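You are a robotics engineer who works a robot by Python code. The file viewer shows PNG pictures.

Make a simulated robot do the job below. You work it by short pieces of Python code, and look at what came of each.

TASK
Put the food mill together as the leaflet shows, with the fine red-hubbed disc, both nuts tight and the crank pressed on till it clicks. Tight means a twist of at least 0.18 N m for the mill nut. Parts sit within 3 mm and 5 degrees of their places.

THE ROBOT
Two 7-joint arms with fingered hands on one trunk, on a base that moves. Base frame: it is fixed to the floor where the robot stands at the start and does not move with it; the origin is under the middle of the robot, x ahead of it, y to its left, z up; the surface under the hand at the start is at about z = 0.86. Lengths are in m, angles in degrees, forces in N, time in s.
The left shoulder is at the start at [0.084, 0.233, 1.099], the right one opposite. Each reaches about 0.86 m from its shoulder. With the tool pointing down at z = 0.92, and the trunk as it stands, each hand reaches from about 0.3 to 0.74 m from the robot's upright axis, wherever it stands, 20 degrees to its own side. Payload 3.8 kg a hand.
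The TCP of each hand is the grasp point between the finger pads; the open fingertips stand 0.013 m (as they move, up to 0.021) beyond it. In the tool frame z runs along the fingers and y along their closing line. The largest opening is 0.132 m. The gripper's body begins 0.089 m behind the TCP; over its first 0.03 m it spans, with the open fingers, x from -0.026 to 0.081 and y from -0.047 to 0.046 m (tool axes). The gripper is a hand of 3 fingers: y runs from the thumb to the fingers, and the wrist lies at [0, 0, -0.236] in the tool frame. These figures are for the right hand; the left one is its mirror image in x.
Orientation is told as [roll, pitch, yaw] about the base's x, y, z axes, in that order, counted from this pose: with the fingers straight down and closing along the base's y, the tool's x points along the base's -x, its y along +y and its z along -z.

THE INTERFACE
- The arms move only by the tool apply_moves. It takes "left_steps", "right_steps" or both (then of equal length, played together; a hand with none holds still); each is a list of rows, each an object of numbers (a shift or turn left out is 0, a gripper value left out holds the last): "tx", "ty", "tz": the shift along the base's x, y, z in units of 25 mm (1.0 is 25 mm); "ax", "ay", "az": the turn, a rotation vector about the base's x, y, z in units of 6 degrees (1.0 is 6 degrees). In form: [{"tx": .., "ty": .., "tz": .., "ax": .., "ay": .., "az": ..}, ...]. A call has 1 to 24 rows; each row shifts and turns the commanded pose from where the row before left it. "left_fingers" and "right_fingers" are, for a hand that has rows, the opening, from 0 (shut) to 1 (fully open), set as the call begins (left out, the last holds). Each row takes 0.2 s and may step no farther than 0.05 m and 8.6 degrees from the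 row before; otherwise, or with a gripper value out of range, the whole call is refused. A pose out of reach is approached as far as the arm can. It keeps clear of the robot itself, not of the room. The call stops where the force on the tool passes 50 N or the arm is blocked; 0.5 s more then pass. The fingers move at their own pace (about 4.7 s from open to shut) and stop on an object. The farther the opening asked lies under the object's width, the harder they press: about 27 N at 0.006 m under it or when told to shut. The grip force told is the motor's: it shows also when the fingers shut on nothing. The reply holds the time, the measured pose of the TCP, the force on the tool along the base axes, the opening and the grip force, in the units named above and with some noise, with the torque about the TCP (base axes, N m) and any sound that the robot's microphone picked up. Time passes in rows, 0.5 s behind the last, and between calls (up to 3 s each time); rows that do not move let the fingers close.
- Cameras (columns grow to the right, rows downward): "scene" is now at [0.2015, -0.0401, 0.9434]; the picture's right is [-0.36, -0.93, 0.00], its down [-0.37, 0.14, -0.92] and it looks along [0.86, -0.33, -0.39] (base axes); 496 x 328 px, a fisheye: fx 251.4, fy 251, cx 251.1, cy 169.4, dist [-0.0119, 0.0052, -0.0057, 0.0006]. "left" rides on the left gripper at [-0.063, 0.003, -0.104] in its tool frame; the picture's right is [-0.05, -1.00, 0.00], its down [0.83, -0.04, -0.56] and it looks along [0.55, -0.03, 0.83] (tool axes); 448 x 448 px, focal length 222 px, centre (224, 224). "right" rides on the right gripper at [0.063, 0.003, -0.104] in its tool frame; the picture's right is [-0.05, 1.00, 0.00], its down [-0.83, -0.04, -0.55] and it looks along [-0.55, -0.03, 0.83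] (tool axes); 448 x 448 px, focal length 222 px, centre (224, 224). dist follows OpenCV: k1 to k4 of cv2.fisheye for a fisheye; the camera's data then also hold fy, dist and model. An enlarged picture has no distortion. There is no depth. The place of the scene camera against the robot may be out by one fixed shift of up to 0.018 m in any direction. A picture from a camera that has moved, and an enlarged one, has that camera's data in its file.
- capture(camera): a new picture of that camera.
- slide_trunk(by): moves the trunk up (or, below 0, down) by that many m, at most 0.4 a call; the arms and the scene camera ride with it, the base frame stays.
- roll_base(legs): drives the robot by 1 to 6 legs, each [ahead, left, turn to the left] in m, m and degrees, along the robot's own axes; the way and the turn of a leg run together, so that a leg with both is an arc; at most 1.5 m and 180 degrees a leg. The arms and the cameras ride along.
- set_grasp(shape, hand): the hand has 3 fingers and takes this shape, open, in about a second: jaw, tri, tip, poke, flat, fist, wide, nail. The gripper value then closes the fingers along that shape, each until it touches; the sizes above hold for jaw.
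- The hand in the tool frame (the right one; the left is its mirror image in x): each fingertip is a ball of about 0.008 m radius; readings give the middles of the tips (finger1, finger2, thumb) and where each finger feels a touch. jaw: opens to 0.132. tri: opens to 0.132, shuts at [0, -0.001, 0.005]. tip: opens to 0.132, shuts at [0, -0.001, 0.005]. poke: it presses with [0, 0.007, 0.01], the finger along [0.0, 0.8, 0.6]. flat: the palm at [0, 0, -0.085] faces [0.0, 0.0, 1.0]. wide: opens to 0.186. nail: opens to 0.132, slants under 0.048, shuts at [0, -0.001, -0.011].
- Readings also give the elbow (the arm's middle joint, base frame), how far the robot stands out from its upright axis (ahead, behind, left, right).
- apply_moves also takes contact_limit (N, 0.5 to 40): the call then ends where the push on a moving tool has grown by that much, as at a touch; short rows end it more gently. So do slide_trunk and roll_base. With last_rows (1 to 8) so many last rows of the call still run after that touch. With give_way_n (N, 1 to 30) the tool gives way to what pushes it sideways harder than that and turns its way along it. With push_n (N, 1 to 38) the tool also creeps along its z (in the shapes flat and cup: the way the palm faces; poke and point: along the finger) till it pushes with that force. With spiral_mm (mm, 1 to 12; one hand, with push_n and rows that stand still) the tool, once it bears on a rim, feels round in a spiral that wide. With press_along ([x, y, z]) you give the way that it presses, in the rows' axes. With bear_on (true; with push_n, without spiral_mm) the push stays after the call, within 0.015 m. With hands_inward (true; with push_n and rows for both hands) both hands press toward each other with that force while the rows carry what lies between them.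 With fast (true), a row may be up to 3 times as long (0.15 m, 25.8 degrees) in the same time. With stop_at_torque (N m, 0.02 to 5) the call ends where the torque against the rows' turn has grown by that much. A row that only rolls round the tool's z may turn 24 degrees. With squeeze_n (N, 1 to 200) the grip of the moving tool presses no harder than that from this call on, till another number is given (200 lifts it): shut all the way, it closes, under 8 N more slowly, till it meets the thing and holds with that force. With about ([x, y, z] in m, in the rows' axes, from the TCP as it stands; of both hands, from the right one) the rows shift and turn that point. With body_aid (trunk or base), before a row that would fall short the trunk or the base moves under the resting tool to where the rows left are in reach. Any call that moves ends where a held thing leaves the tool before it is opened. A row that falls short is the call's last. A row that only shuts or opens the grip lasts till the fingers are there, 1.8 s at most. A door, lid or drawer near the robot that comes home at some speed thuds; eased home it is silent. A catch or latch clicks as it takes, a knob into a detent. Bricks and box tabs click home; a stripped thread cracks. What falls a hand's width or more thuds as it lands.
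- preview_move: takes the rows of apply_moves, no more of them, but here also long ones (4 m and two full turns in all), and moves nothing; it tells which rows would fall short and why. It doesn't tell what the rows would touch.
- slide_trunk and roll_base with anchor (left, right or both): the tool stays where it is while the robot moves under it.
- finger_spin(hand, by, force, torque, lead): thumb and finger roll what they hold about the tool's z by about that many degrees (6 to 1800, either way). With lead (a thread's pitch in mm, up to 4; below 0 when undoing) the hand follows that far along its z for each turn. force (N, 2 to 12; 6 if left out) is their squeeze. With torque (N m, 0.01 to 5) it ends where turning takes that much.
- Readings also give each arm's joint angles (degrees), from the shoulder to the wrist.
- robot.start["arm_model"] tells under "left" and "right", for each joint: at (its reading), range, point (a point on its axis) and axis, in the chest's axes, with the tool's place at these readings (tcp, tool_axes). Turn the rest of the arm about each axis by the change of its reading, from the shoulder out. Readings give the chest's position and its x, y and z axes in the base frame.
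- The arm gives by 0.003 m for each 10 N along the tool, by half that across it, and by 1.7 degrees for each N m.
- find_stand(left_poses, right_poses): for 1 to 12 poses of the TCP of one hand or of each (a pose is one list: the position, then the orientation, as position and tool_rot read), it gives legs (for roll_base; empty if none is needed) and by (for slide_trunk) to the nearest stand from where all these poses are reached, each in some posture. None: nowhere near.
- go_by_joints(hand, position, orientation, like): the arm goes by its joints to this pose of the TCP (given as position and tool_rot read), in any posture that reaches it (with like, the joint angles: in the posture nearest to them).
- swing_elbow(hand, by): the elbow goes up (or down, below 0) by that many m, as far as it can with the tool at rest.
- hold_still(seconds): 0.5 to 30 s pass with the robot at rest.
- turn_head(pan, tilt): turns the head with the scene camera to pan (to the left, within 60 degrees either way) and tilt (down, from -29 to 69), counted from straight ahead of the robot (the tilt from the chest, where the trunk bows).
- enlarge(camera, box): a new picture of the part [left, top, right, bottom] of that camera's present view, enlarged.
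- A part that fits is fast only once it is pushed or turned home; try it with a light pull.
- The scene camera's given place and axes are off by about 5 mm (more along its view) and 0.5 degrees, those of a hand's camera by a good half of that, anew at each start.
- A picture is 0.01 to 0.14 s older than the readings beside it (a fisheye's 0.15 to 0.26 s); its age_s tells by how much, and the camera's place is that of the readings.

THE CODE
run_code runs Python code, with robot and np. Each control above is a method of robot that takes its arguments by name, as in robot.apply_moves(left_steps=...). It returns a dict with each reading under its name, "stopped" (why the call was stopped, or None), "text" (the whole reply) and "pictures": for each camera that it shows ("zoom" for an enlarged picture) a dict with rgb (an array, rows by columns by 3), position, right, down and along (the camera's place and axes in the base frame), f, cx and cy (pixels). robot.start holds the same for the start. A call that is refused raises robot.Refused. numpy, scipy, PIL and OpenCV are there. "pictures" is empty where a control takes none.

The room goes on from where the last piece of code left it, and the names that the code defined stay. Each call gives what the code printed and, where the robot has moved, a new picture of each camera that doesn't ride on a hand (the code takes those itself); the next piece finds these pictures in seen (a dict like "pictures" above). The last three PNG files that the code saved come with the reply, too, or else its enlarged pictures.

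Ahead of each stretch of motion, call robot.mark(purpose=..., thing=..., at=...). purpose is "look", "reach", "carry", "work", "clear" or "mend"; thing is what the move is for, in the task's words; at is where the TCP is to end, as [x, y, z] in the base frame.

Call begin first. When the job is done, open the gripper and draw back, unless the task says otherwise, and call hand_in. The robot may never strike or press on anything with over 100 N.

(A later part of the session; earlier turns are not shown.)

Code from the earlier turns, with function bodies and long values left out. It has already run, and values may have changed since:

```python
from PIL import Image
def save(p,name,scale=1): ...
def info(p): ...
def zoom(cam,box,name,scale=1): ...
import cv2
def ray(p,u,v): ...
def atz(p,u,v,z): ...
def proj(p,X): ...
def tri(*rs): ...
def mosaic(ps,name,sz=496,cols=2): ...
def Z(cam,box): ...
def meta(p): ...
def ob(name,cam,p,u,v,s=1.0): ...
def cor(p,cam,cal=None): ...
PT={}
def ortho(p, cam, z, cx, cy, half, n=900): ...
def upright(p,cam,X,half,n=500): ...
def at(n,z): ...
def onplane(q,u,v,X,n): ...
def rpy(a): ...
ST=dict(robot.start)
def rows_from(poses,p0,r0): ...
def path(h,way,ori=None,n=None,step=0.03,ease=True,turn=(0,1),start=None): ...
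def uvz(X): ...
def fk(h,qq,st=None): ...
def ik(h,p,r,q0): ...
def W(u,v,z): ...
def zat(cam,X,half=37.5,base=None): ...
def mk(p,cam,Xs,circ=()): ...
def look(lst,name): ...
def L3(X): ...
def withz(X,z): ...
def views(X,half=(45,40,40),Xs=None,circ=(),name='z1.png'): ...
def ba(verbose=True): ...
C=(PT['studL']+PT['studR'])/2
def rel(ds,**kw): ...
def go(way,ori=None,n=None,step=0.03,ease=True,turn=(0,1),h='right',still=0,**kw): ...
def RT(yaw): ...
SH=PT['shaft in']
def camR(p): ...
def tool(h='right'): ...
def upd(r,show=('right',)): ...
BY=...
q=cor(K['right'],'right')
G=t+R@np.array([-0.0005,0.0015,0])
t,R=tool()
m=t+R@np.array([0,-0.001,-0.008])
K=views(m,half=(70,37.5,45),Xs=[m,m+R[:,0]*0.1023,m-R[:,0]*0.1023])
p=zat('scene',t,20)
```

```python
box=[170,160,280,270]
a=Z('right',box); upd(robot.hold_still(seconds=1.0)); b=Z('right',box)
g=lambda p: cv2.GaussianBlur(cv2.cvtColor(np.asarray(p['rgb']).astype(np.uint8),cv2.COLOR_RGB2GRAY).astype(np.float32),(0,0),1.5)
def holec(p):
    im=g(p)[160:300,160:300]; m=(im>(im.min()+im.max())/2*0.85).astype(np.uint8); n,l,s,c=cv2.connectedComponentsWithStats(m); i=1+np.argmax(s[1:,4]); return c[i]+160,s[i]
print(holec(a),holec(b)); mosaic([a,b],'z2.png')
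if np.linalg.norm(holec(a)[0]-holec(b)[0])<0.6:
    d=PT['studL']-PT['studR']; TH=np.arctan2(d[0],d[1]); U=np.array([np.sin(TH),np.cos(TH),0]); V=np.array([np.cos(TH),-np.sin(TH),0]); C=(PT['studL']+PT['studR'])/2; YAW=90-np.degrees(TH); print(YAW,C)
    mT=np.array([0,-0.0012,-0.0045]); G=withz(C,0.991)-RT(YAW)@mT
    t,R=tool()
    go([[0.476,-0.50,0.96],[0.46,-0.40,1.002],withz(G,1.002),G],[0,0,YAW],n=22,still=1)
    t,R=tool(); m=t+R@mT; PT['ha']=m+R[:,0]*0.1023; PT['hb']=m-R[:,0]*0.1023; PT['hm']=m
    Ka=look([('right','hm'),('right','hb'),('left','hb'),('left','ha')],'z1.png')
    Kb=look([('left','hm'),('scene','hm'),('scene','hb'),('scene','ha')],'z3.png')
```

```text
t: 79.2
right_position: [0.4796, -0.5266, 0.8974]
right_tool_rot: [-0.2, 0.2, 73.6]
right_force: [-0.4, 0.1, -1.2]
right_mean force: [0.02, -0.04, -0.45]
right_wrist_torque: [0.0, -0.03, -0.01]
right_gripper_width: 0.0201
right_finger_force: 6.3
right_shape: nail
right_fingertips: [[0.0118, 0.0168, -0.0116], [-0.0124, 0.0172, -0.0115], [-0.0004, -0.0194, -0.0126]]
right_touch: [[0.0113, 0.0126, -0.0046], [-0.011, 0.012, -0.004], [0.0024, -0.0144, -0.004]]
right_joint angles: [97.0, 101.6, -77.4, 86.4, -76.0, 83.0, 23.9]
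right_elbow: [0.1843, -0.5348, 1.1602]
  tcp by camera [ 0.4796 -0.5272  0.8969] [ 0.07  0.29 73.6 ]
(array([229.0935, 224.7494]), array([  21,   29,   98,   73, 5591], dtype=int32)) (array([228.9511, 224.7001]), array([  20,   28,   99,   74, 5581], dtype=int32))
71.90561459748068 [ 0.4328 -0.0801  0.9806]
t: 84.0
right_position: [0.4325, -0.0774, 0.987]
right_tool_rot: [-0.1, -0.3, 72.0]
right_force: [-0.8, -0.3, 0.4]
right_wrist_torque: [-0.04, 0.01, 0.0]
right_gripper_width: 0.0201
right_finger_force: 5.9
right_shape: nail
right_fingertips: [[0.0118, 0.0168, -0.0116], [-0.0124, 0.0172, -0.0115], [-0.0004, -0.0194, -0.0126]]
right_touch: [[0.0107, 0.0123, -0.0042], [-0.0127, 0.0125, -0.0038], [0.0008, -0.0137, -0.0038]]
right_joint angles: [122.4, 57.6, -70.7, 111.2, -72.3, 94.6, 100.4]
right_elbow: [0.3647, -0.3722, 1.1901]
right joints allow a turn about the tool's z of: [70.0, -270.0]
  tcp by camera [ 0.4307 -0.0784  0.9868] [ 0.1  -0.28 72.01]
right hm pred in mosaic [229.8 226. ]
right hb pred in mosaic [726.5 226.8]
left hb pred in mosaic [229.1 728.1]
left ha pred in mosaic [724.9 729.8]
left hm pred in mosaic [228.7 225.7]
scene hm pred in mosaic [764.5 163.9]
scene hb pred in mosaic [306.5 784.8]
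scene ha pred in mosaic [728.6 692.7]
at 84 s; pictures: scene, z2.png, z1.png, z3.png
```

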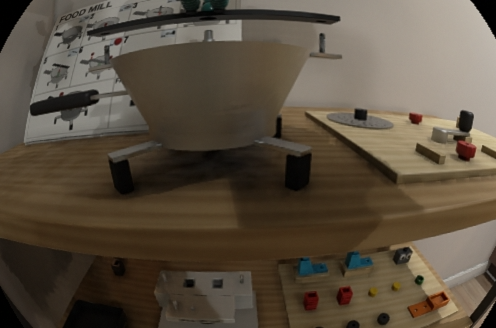

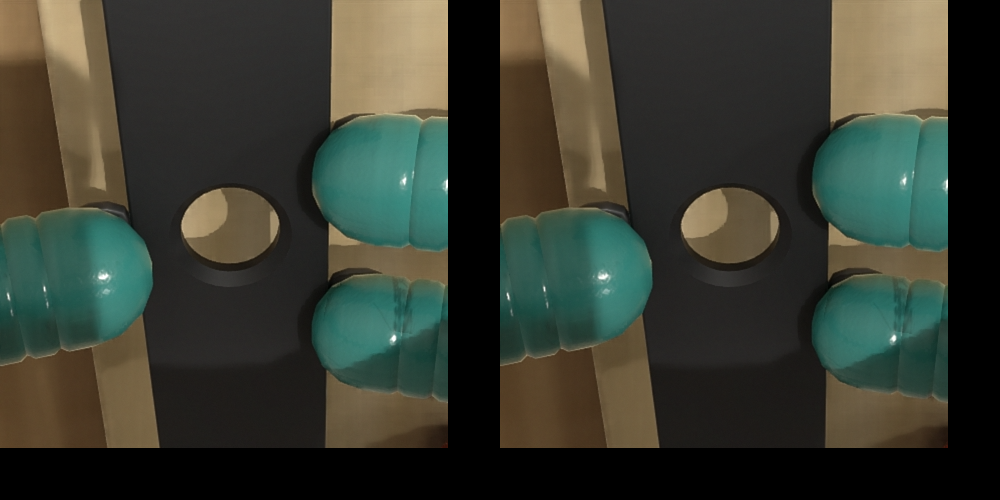

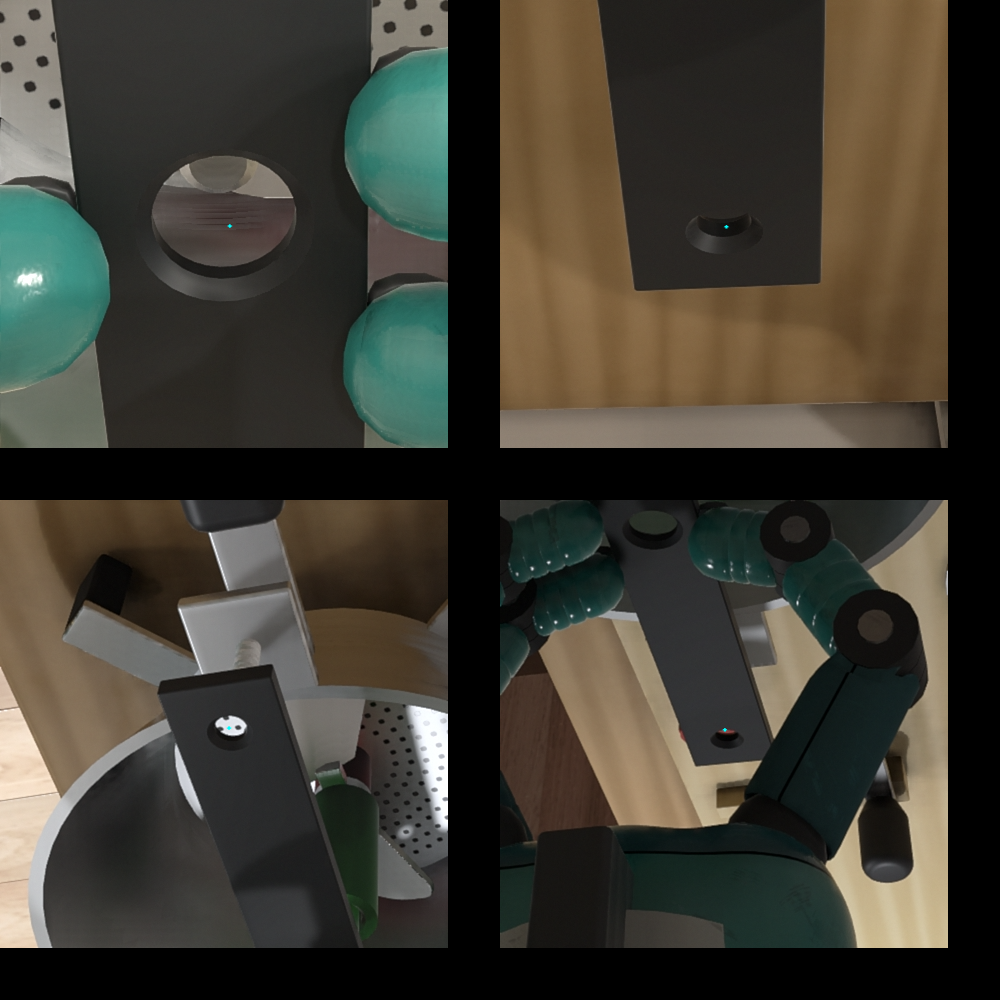

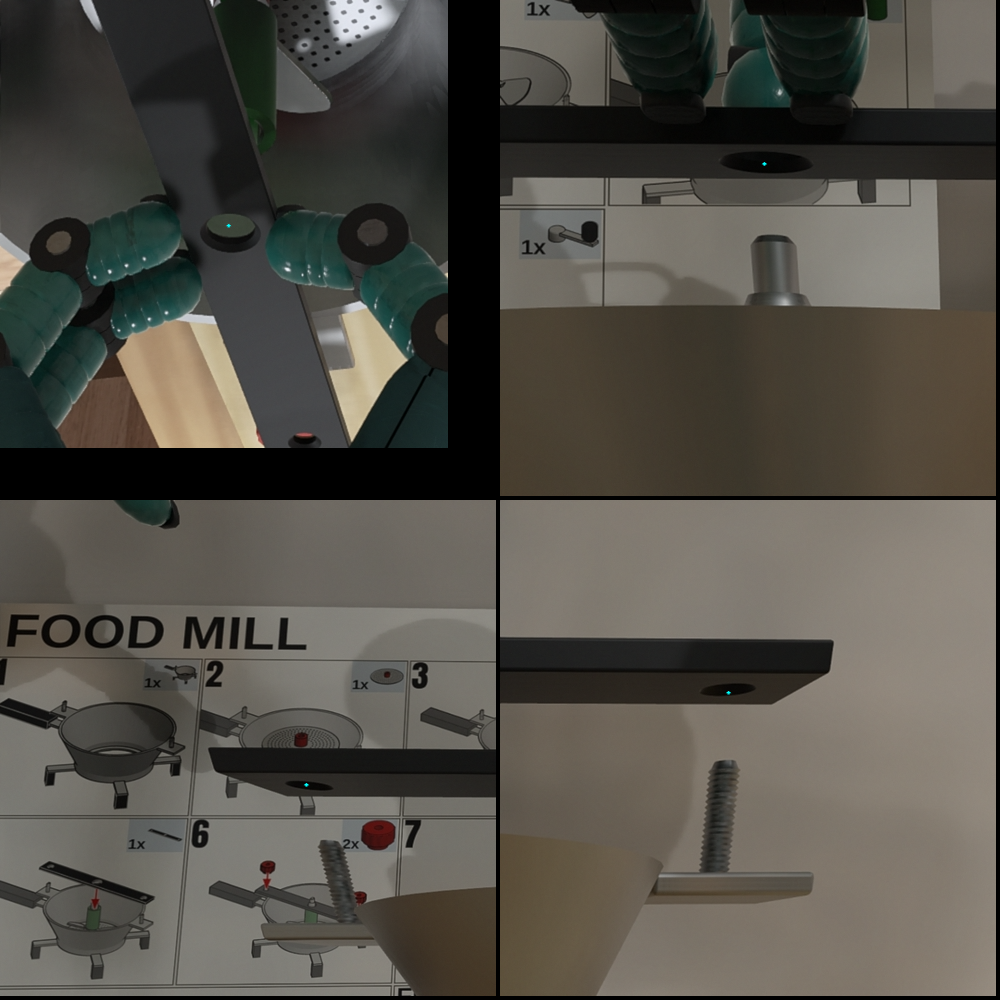

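```python
print([p['age_s'] for p in Ka+Kb],ST['chest position'])
print('studR pred',proj(cor(Kb[3],'scene'),PT['studR']),'seen (225,261); studL',proj(cor(Kb[2],'scene'),PT['studL']),'seen (329,341); shaft',proj(cor(Kb[1],'scene'),SH),'seen (271,236)')
def rr(p,c,u,v): return ray(cor(p,c),u,v)
Xb,e=tri(rr(Ka[1],'right',224,233),rr(Ka[2],'left',229,232)); print('hb',uvz(Xb),e,uvz(PT['hb']))
Xm,e=tri(rr(Ka[0],'right',224,226),rr(Kb[0],'left',230,232.5)); print('hm',uvz(Xm),e,uvz(PT['hm']))
print('ha by left',uvz(atz(cor(Ka[3],'left'),227,238,2*Xm[2]-Xb[2])))
for n,p,u,v in [('hm',Kb[1],267,162.5),('hb',Kb[2],309,285.5),('ha',Kb[3],228,190)]: print('scene',n,uvz(onplane(cor(p,'scene'),u,v,Xm,V)))
print('studs',uvz(PT['studL']),uvz(PT['studR']),uvz(SH))
```

```text
[0.039, 0.039, 0.024, 0.024, 0.024, 0.223, 0.223, 0.223] [0.0363, -0.0003, 1.0903]
studR pred [224.4736 256.8984] seen (225,261); studL [326.6396 337.9492] seen (329,341); shaft [271.4543 231.7627] seen (271,236)
hb [ 0.1029 -0.0013  0.9928] [0.0002 0.0002] [ 0.1032 -0.0015  0.9918]
hm [-0.0001 -0.001   0.9928] [0.0001 0.0001] [ 0.0009 -0.0013  0.9913]
ha by left [-0.1027 -0.0007  0.9927]
scene hm [ 0.0004 -0.001   0.9916]
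scene hb [ 0.1028 -0.001   0.9918]
scene ha [-0.1013 -0.001   0.9913]
studs [ 0.1023 -0.      0.9805] [-0.1023 -0.      0.9806] [ 0.0006 -0.0002  0.9815]
at 84 s; pictures: none, as the robot has not moved
```

```python
d=V*0.0007
rel([(d[0],d[1],-0.002),(0,0,-0.0025),(0,0,0)])
mT=np.array([0.0003,-0.0015,-0.005])
def barnow():
    t,R=tool(); m=t+R@mT; a=m+R[:,0]*0.1023; b=m-R[:,0]*0.1023; print('holes',uvz(a),uvz(m),uvz(b)); PT['ha'],PT['hm'],PT['hb']=a,m,b
barnow()
Ka=look([('scene','studR'),('scene','studL'),('left','hb'),('left','ha')],'z1.png')
```

```text
t: 84.7
right_position: [0.4327, -0.0793, 0.9822]
right_tool_rot: [0.0, -0.4, 72.0]
right_force: [-0.6, 0.1, 0.7]
right_wrist_torque: [0.03, 0.06, 0.01]
right_gripper_width: 0.0201
right_finger_force: 6.5
right_shape: nail
right_fingertips: [[0.0118, 0.0168, -0.0116], [-0.0124, 0.0172, -0.0115], [-0.0004, -0.0194, -0.0126]]
right_touch: [[0.0111, 0.0119, -0.0043], [-0.0118, 0.0124, -0.0036], [0.001, -0.0144, -0.0038]]
right_joint angles: [121.9, 57.6, -70.9, 111.5, -72.8, 94.1, 100.4]
right_elbow: [0.3636, -0.3698, 1.1884]
right joints allow a turn about the tool's z of: [70.0, -270.0]
  tcp by camera [ 0.4313 -0.0787  0.9822] [ 0.19 -0.21 71.99]
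holes [-0.1018 -0.0002  0.9868] [ 0.0005 -0.0003  0.9872] [ 0.1028 -0.0005  0.9876]
scene studR pred in mosaic [224.6 257.2]
scene studL pred in mosaic [807.  299.6]
left hb pred in mosaic [224.5 727.5]
left ha pred in mosaic [728.7 728.9]
at 85 s; pictures: scene, z1.png
```

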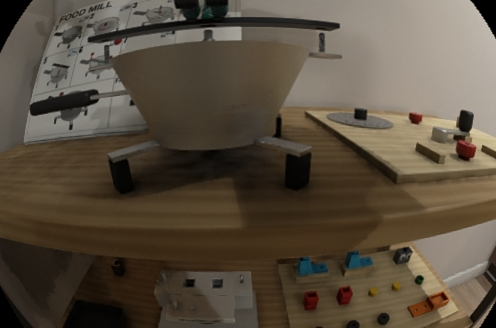

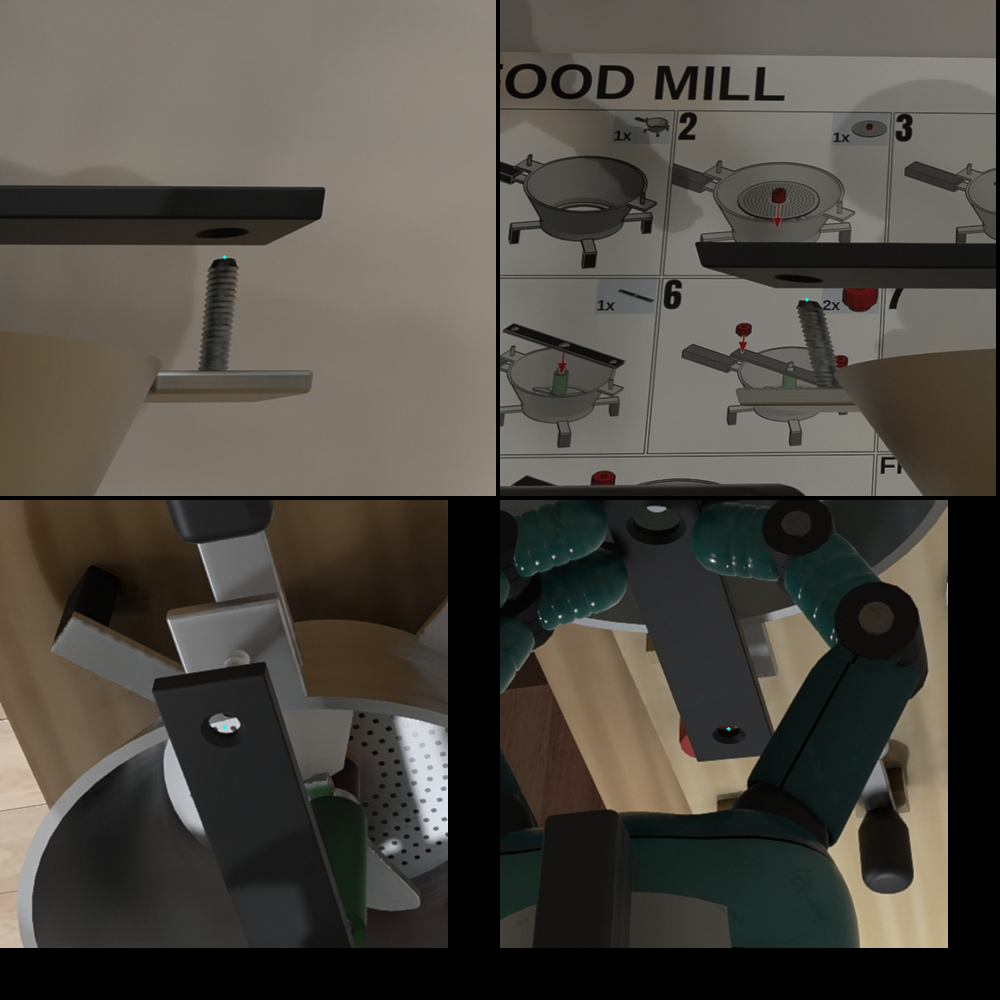

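```python
d=V*0.0002-U*0.0005
r=rel([(d[0],d[1],-0.0015)]+[(0,0,-0.0015)]*3+[(0,0,-0.002)]*9+[(0,0,0)],contact_limit=3)
barnow()
Ka=look([('scene','studR'),('scene','studL'),('left','hb'),('right','hm')],'z1.png')
```

```text
t: 87.7
right_position: [0.4316, -0.0784, 0.9614]
right_tool_rot: [-0.1, -0.4, 72.0]
right_force: [0.2, 0.9, 1.5]
right_wrist_torque: [-0.01, 0.0, -0.01]
right_gripper_width: 0.0202
right_finger_force: 6.2
right_shape: nail
right_fingertips: [[0.0119, 0.0173, -0.012], [-0.0124, 0.0172, -0.0115], [-0.0004, -0.0194, -0.0126]]
right_touch: [[0.012, 0.012, -0.0053], [-0.0111, 0.0117, -0.0042], [0.0012, -0.0138, -0.0042]]
right_joint angles: [119.6, 57.5, -71.9, 113.0, -75.3, 92.2, 100.9]
right_elbow: [0.3706, -0.3745, 1.1778]
right joints allow a turn about the tool's z of: [70.0, -270.0]
  tcp by camera [ 0.432  -0.0782  0.9597] [ 0.05 -0.31 71.99]
holes [-0.1011  0.0003  0.9642] [0.0012 0.0002 0.9647] [0.1035 0.     0.9653]
scene studR pred in mosaic [224.1 258.1]
scene studL pred in mosaic [807.3 300.4]
left hb pred in mosaic [229.3 724. ]
right hm pred in mosaic [726.3 726.4]
at 88 s; pictures: scene, z1.png
```

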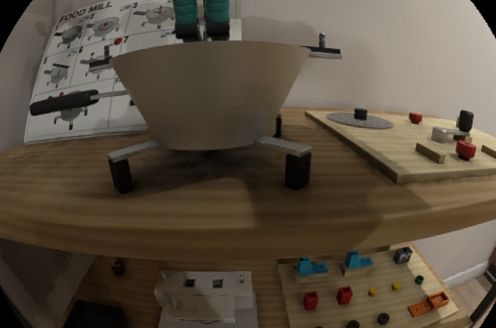

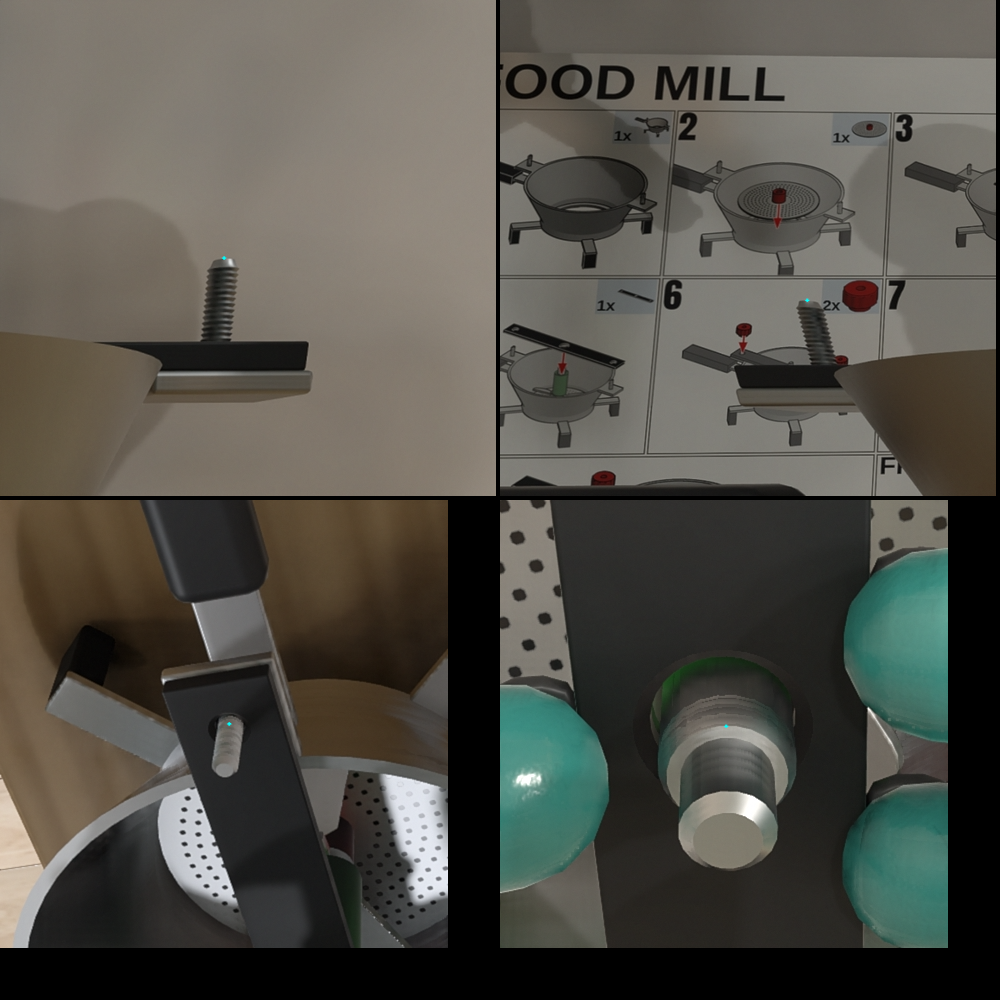

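```python
t,R=tool()
robot.mark(purpose='clear',thing='cross bar',at=L3(withz(t,1.015)))
rel([(0,0,0),(0,0,0),(0,0,0.001)],right_fingers=0.28)
if 'right_touch' not in ST['text']:
    go([withz(t,1.015)],n=3)
    print(robot.preview_move(right_steps=path('right',[withz(PT['studL'],1.02),withz(PT['studL'],0.98)],[0,0,YAW],n=8))['text'])
    N=PT['nut2 top']; G=withz(N,0.888)
    robot.mark(purpose='reach',thing='first mill nut',at=L3(G))
    upd(robot.set_grasp(shape='tip',hand='right'))
    go([[0.445,-0.28,1.018],withz(G,0.96),withz(G,0.912)],[0,0,YAW],n=15,right_fingers=0.29,still=1)
    K=views(N,half=(60,37.5,25),circ=[(N,0.013)])
```

```text
t: 89.7
right_position: [0.4316, -0.0784, 0.9615]
right_tool_rot: [-0.1, -0.4, 72.0]
right_force: [0.0, 0.3, 0.3]
right_wrist_torque: [0.02, 0.02, 0.01]
right_gripper_width: 0.0359
right_finger_force: 0.0
right_shape: nail
right_fingertips: [[0.0121, 0.0256, -0.0111], [-0.0119, 0.0263, -0.0108], [-0.0003, -0.0281, -0.0119]]
right_joint angles: [119.6, 57.5, -71.9, 113.0, -75.3, 92.2, 100.9]
right_elbow: [0.3706, -0.3745, 1.1778]
right joints allow a turn about the tool's z of: [70.0, -270.0]
  tcp by camera [ 0.432  -0.0782  0.9598] [ 0.06 -0.28 72.  ]
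t: 90.8
right_position: [0.4327, -0.0792, 1.0144]
right_tool_rot: [-0.1, -0.4, 72.0]
right_force: [-0.4, 0.0, -0.3]
right_wrist_torque: [0.0, -0.01, -0.02]
right_gripper_width: 0.0359
right_finger_force: 0.0
right_shape: nail
right_fingertips: [[0.0121, 0.0256, -0.0111], [-0.0119, 0.0263, -0.0108], [-0.0003, -0.0281, -0.0119]]
right_joint angles: [124.4, 57.8, -68.7, 109.2, -69.8, 97.4, 99.6]
right_elbow: [0.3609, -0.3665, 1.1997]
right joints allow a turn about the tool's z of: [80.0, -270.0]
  tcp by camera [ 0.4303 -0.0797  1.0143] [-0.05 -0.22 72.03]
every row is in reach
right fingertips at the last pose, as now bent (base frame): [[0.439, 0.014, 0.991], [0.446, 0.037, 0.991], [0.494, 0.009, 0.992]]
t: 91.7
right_position: [0.4327, -0.0791, 1.0144]
right_tool_rot: [-0.1, -0.4, 72.0]
right_force: [0.8, 0.1, 0.2]
right_wrist_torque: [0.0, 0.02, -0.02]
right_gripper_width: 0.1284
right_finger_force: 0.1
right_shape: tip
right_fingertips: [[0.012, 0.0735, 0.005], [-0.012, 0.0725, 0.0048], [-0.0003, -0.0715, 0.005]]
right_joint angles: [124.5, 57.7, -68.7, 109.1, -69.8, 97.5, 99.6]
right_elbow: [0.3609, -0.3665, 1.1997]
  tcp by camera [ 0.4304 -0.0796  1.0144] [-0.04 -0.19 72.03]
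t: 95.1
right_position: [0.458, -0.4415, 0.912]
right_tool_rot: [-0.1, -0.4, 72.0]
right_force: [0.4, -0.2, -0.7]
right_wrist_torque: [-0.03, 0.0, 0.0]
right_gripper_width: 0.0379
right_finger_force: 0.1
right_shape: tip
right_fingertips: [[0.0117, 0.0258, 0.0043], [-0.0118, 0.0261, 0.0044], [-0.0002, -0.0282, 0.0052]]
right_joint angles: [96.0, 103.0, -70.7, 103.3, -76.5, 84.6, 41.9]
right_elbow: [0.1716, -0.5345, 1.1695]
right joints allow a turn about the tool's z of: [130.0, -210.0]
  tcp by camera [ 0.4566 -0.441   0.9119] [ 0.1  -0.29 71.94]
right [[224.9, 225.6]]
left [[728.0, 229.7]]
scene [[217.5, 771.4]]
at 95 s; pictures: scene, z1.png
```

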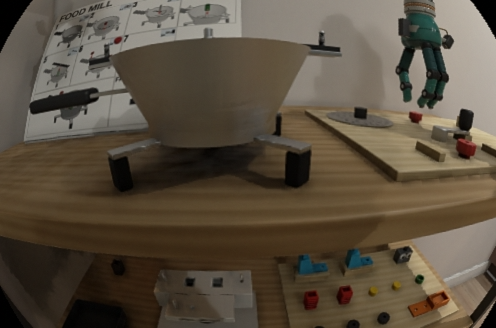

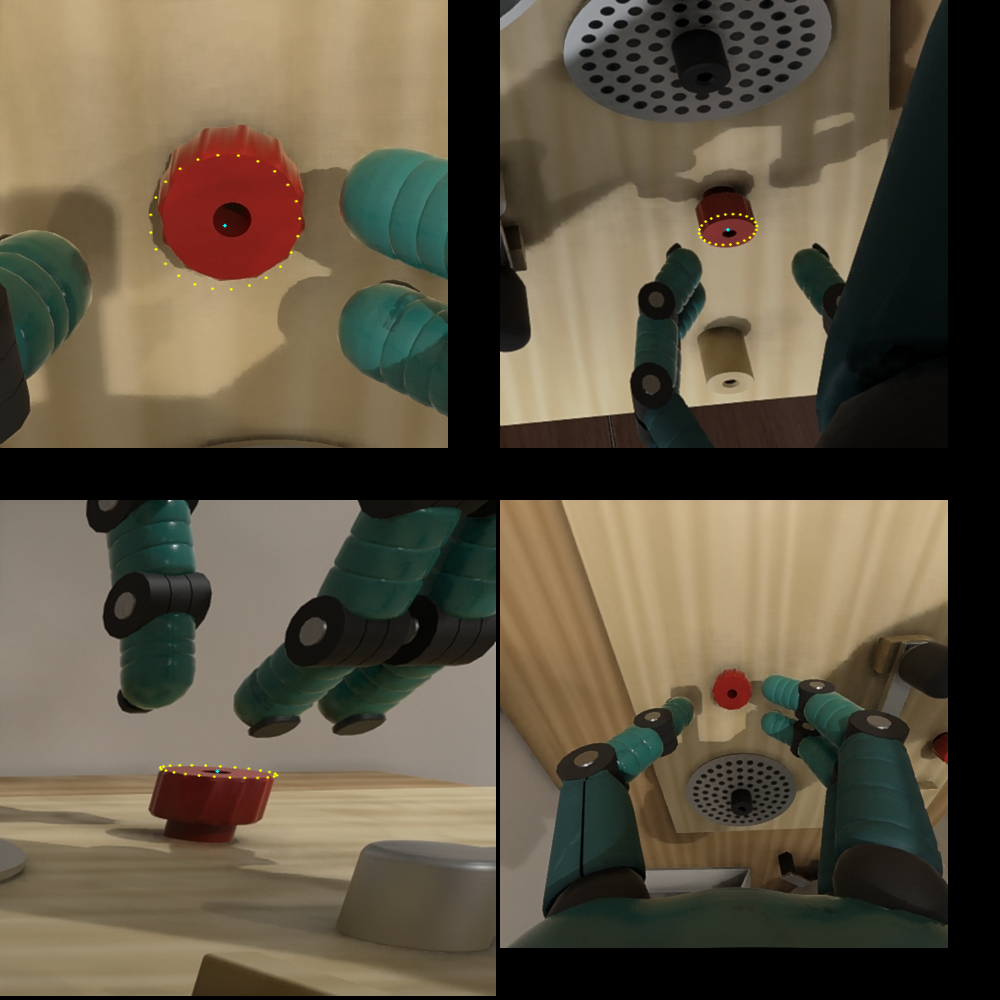

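```python
t,R=tool(); Nv=atz(cor(K['right'],'right'),232,219.5,0.8882); print('nut in tool',R.T@(Nv-t))
G=withz((Nv+N)/2-R[:,1]*0.0013,0.888)
go([G],[0,0,YAW],n=3,right_fingers=0.25)
t,R=tool(); print('nut in tool',R.T@(N-t))
rel([(0,0,0)]*4,right_fingers=0,squeeze_n=5)
K=views(N,half=(60,37.5,25),circ=[(N,0.013)])
```

```text
nut in tool [0.0005 0.0021 0.0237]
t: 96.2
right_position: [0.4574, -0.4399, 0.8882]
right_tool_rot: [0.0, 0.2, 72.0]
right_force: [-0.2, 1.1, 0.3]
right_wrist_torque: [0.03, -0.04, 0.02]
right_gripper_width: 0.0329
right_finger_force: 0.0
right_shape: tip
right_fingertips: [[0.0121, 0.0246, 0.0057], [-0.0119, 0.0256, 0.0063], [-0.0005, -0.0252, 0.0042]]
right_joint angles: [93.6, 102.2, -71.7, 104.1, -78.2, 81.5, 42.8]
right_elbow: [0.176, -0.534, 1.1616]
right joints allow a turn about the tool's z of: [130.0, -210.0]
  tcp by camera [ 0.4576 -0.4394  0.8882] [ 0.15  0.34 72.02]
nut in tool [ 0.0014  0.0014 -0.0002]
t: 97.9
right_position: [0.4574, -0.4399, 0.8881]
right_tool_rot: [0.0, 0.2, 72.0]
right_force: [-0.7, 0.2, 0.6]
right_mean force: [0.0, 0.04, -0.08]
right_wrist_torque: [0.01, -0.04, -0.01]
right_gripper_width: 0.0199
right_finger_force: 4.9
right_shape: tip
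right_fingertips: [[0.0123, 0.017, 0.0055], [-0.012, 0.0165, 0.005], [0.0002, -0.019, 0.004]]
right_touch: [[0.0073, 0.0119, 0.0047], [-0.007, 0.0102, 0.0053], [-0.0005, -0.0119, 0.0036]]
right_joint angles: [93.6, 102.3, -71.7, 104.2, -78.2, 81.5, 42.8]
right_elbow: [0.176, -0.534, 1.1616]
right joints allow a turn about the tool's z of: [130.0, -210.0]
  tcp by camera [ 0.4576 -0.4393  0.8881] [ 0.11  0.33 72.  ]
right [[227.4, 225.8]]
left [[728.4, 229.9]]
scene [[217.5, 771.5]]
at 98 s; pictures: scene, z1.png
```

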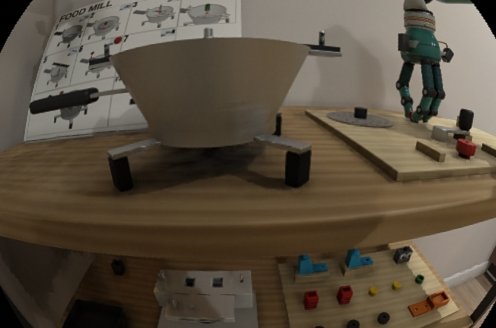

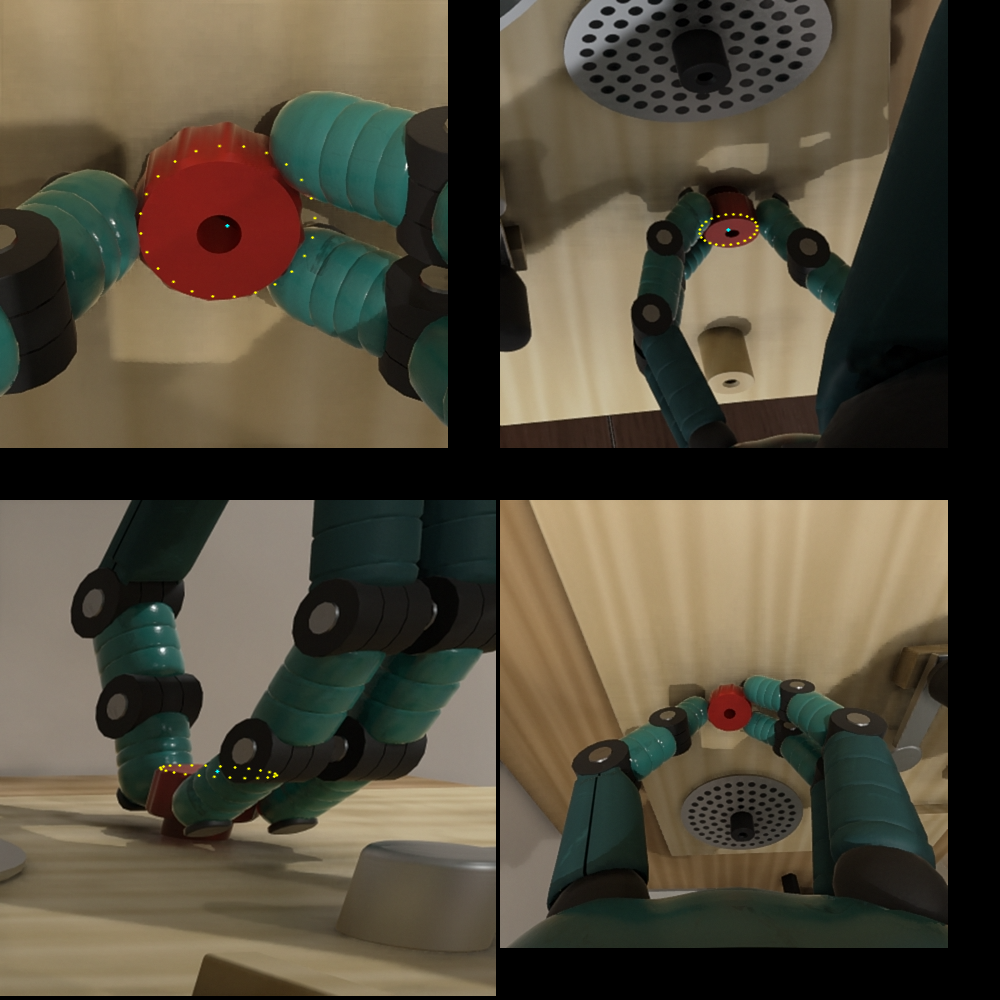

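```python
t,R=tool(); nT=R.T@(atz(cor(K['right'],'right'),219,234,0.8885)-t); print('nut top in tool',nT); nB=nT+[0,0,0.018]
SD=PT['studR']; G=SD+[0,0,0.004]-RT(YAW)@nB
robot.mark(purpose='carry',thing='first mill nut',at=L3(G-[0,0,0.005]))
go([withz(t,0.95),[0.435,-0.33,1.02],withz(G,1.02),G],[0,0,YAW],n=13,still=2)
def nutview(SD,name='z1.png'):
    t,R=tool(); b=t+R@nB; tp=t+R@nT; print('nut bottom - stud (U,V,z)',uvz(b)-uvz(SD))
    return views(b+[0,0,0.005],half=(45,30,30),Xs=[b,tp,SD],circ=[(tp,0.0125)],name=name)
K=nutview(SD)
```

```text
nut top in tool [ 0.0001  0.0001 -0.0004]
t: 101.0
right_position: [0.4025, -0.1768, 1.0019]
right_tool_rot: [-0.2, -0.2, 72.1]
right_force: [-1.2, 0.6, 0.4]
right_mean force: [-0.42, -0.3, -0.72]
right_wrist_torque: [0.05, -0.01, 0.0]
right_gripper_width: 0.0199
right_finger_force: 4.8
right_shape: tip
right_fingertips: [[0.0123, 0.017, 0.0055], [-0.012, 0.0165, 0.005], [0.0002, -0.019, 0.004]]
right_touch: [[0.0081, 0.0109, 0.0047], [-0.0068, 0.0111, 0.0055], [-0.001, -0.0125, 0.0044]]
right_joint angles: [119.4, 76.7, -65.9, 122.6, -67.5, 96.9, 93.6]
right_elbow: [0.3025, -0.455, 1.1893]
right joints allow a turn about the tool's z of: [80.0, -270.0]
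  tcp by camera [ 0.4015 -0.1774  1.0011] [-0.16 -0.07 72.06]
nut bottom - stud (U,V,z) [-0.0001  0.0004  0.0029]
right [[224.9, 208.2], [227.3, 282.1], [227.9, 198.5]]
left [[729.0, 206.2], [729.7, 277.2], [727.1, 195.4]]
scene [[231.2, 762.7], [245.6, 623.9], [229.5, 783.0]]
at 101 s; pictures: scene, z1.png
```

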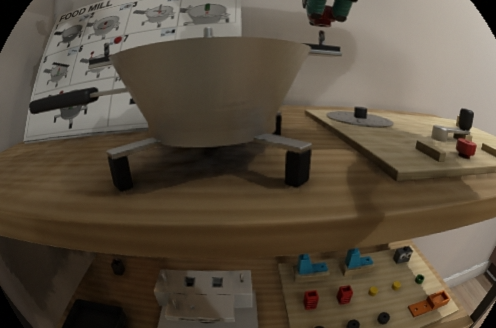

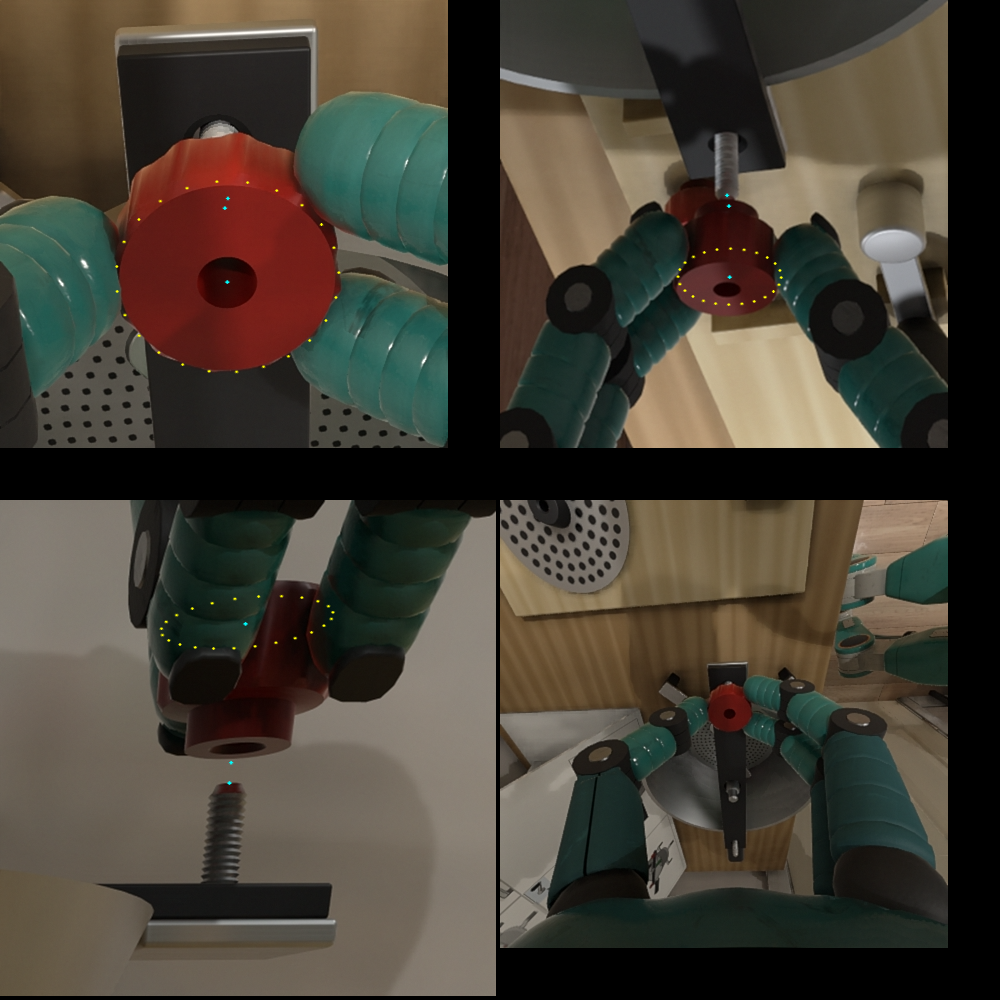

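```python
d=U*0.0005
r=rel([(d[0],d[1],-0.0015)]+[(0,0,-0.0015)]*2+[(0,0,-0.001)]*4+[(0,0,0)]*2,contact_limit=3)
K=nutview(SD)
```

```text
t: 103.0
right_position: [0.4008, -0.1768, 0.994]
right_tool_rot: [-0.2, -0.3, 72.1]
right_force: [-0.4, 0.5, 0.4]
right_mean force: [-0.19, -0.36, -0.74]
right_wrist_torque: [-0.01, 0.02, 0.0]
right_gripper_width: 0.0199
right_finger_force: 5.0
right_shape: tip
right_fingertips: [[0.0123, 0.017, 0.0055], [-0.012, 0.0165, 0.005], [0.0002, -0.019, 0.004]]
right_touch: [[0.0081, 0.0111, 0.005], [-0.0074, 0.0109, 0.0052], [-0.0008, -0.012, 0.0045]]
right_joint angles: [118.5, 76.6, -66.2, 123.2, -68.5, 96.0, 93.8]
right_elbow: [0.2999, -0.4586, 1.1865]
right joints allow a turn about the tool's z of: [80.0, -270.0]
  tcp by camera [ 0.401  -0.1763  0.9944] [-0.16 -0.11 71.94]
nut bottom - stud (U,V,z) [ 0.0009 -0.0004 -0.0038]
right [[224.9, 208.2], [227.3, 282.1], [222.0, 216.5]]
left [[724.5, 210.0], [725.1, 279.2], [726.8, 226.0]]
scene [[222.1, 810.4], [236.1, 674.7], [229.5, 782.9]]
at 103 s; pictures: scene, z1.png
```

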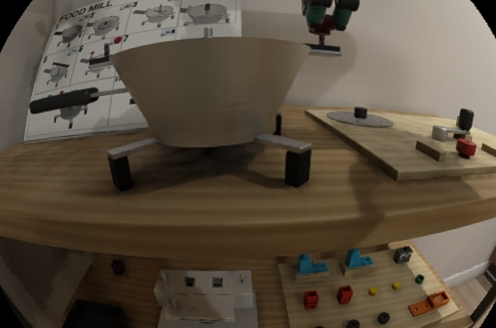

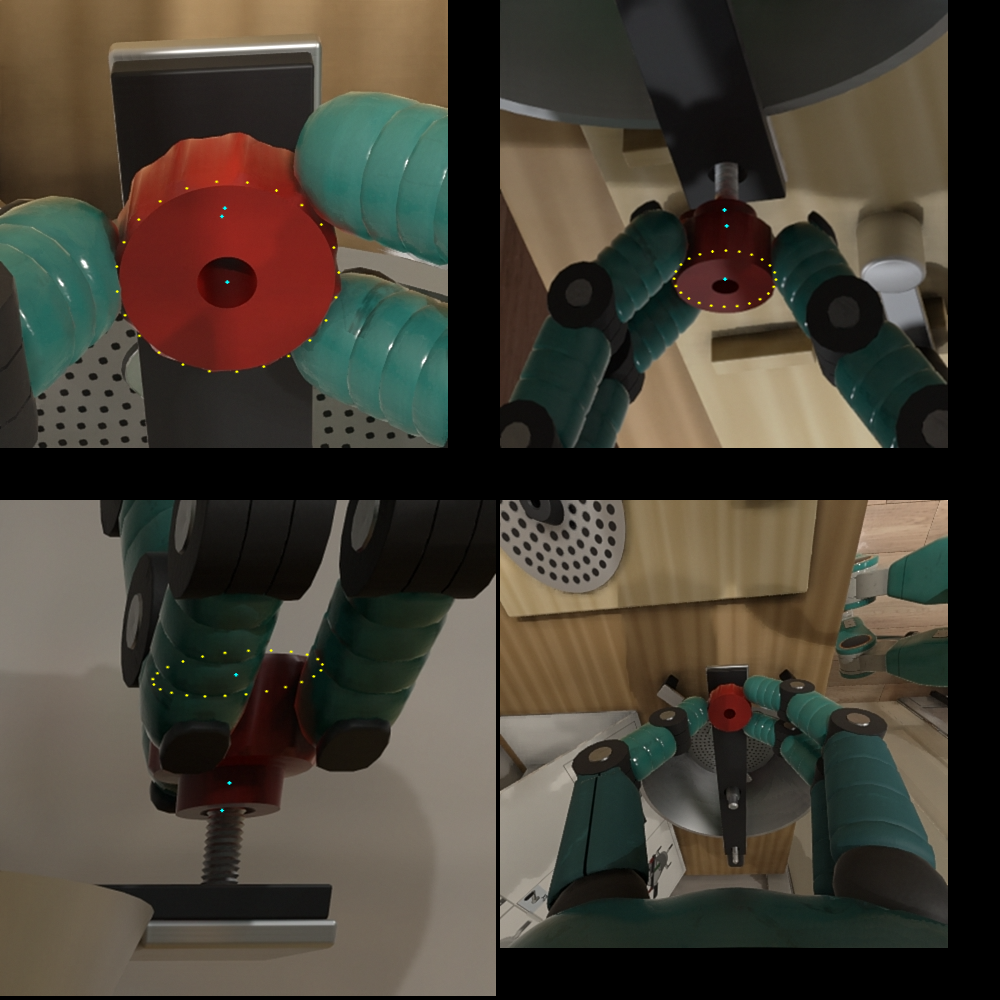

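```python
r=rel([(0,0,-0.001)]*10,contact_limit=3)
K=nutview(SD)
```

```text
t: 105.8
right_position: [0.4021, -0.1766, 0.9862]
right_tool_rot: [-0.2, -0.3, 72.1]
right_force: [0.0, 0.1, 1.6]
right_wrist_torque: [0.0, 0.0, -0.03]
right_gripper_width: 0.0199
right_finger_force: 4.9
right_shape: tip
right_fingertips: [[0.0123, 0.017, 0.0055], [-0.012, 0.0165, 0.005], [0.0002, -0.019, 0.004]]
right_touch: [[0.0092, 0.012, 0.0048], [-0.0078, 0.0103, 0.0044], [-0.0011, -0.0118, 0.0037]]
right_joint angles: [117.5, 76.7, -66.4, 123.9, -69.4, 95.3, 94.0]
right_elbow: [0.3014, -0.459, 1.1822]
right joints allow a turn about the tool's z of: [80.0, -270.0]
stopped in row 10 (right hand): the force on the tool changed by as much as was asked; the commanded pose now lies on the row's line, as far along as the tool got
  tcp by camera [ 0.4015 -0.1776  0.9862] [-0.1  -0.18 72.  ]
nut bottom - stud (U,V,z) [-0.0002  0.0005 -0.012 ]
right [[224.8, 208.2], [227.3, 282.2], [230.2, 257.7]]
left [[728.5, 211.6], [729.3, 278.7], [727.1, 255.6]]
scene [[220.3, 820.9], [234.6, 684.7], [229.0, 730.2]]
at 106 s; pictures: scene, z1.png
```

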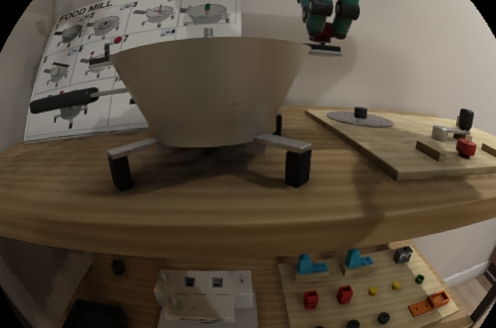

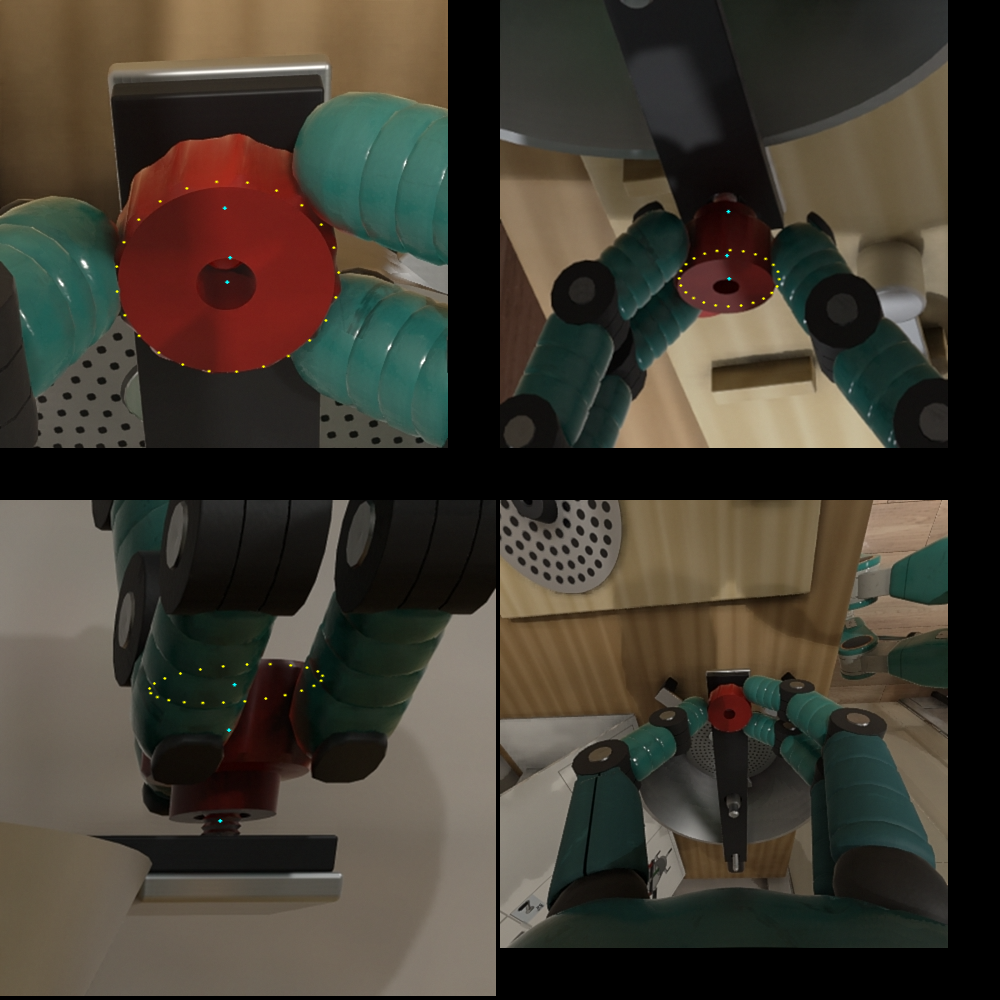

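```python
t,R=tool()
robot.mark(purpose='work',thing='first mill nut',at=L3(t-[0,0,0.004]))
p0=zat('scene',withz(SD,0.972),22)
r=upd(robot.finger_spin(hand='right',by=720,force=6,torque=0.12,lead=1.0))
K=nutview(SD)
p1=zat('scene',withz(SD,0.972),22)
mosaic([upright(p,'scene',withz(SD,0.972),0.025) for p in (p0,p1)],'z2.png')
```

```text
t: 145.0
right_position: [0.4009, -0.1776, 0.9837]
right_tool_rot: [-0.5, -0.3, 71.8]
right_force: [0.0, 0.8, 1.1]
right_mean force: [-0.2, -0.16, 0.17]
right_wrist_torque: [0.0, 0.01, 0.01]
right_gripper_width: 0.0261
right_finger_force: 0.1
right_shape: tip
right_fingertips: [[0.0122, 0.0209, 0.0046], [-0.0117, 0.0214, 0.0048], [0.0003, -0.023, 0.0042]]
right_joint angles: [100.2, 69.2, -43.6, 123.7, -74.3, 108.2, 98.7]
right_elbow: [0.3255, -0.4501, 1.1209]
fingers rolled: 720.0
strokes: 5
  tcp by camera [ 0.4011 -0.1763  0.9838] [-0.43 -0.23 71.72]
nut bottom - stud (U,V,z) [ 0.0009 -0.0002 -0.0144]
right [[224.8, 208.2], [227.2, 282.1], [223.5, 260.3]]
left [[724.5, 208.6], [724.7, 275.1], [726.6, 263.3]]
scene [[221.0, 822.7], [235.6, 685.2], [237.2, 713.4]]
at 145 s; pictures: scene, z1.png, z2.png
```

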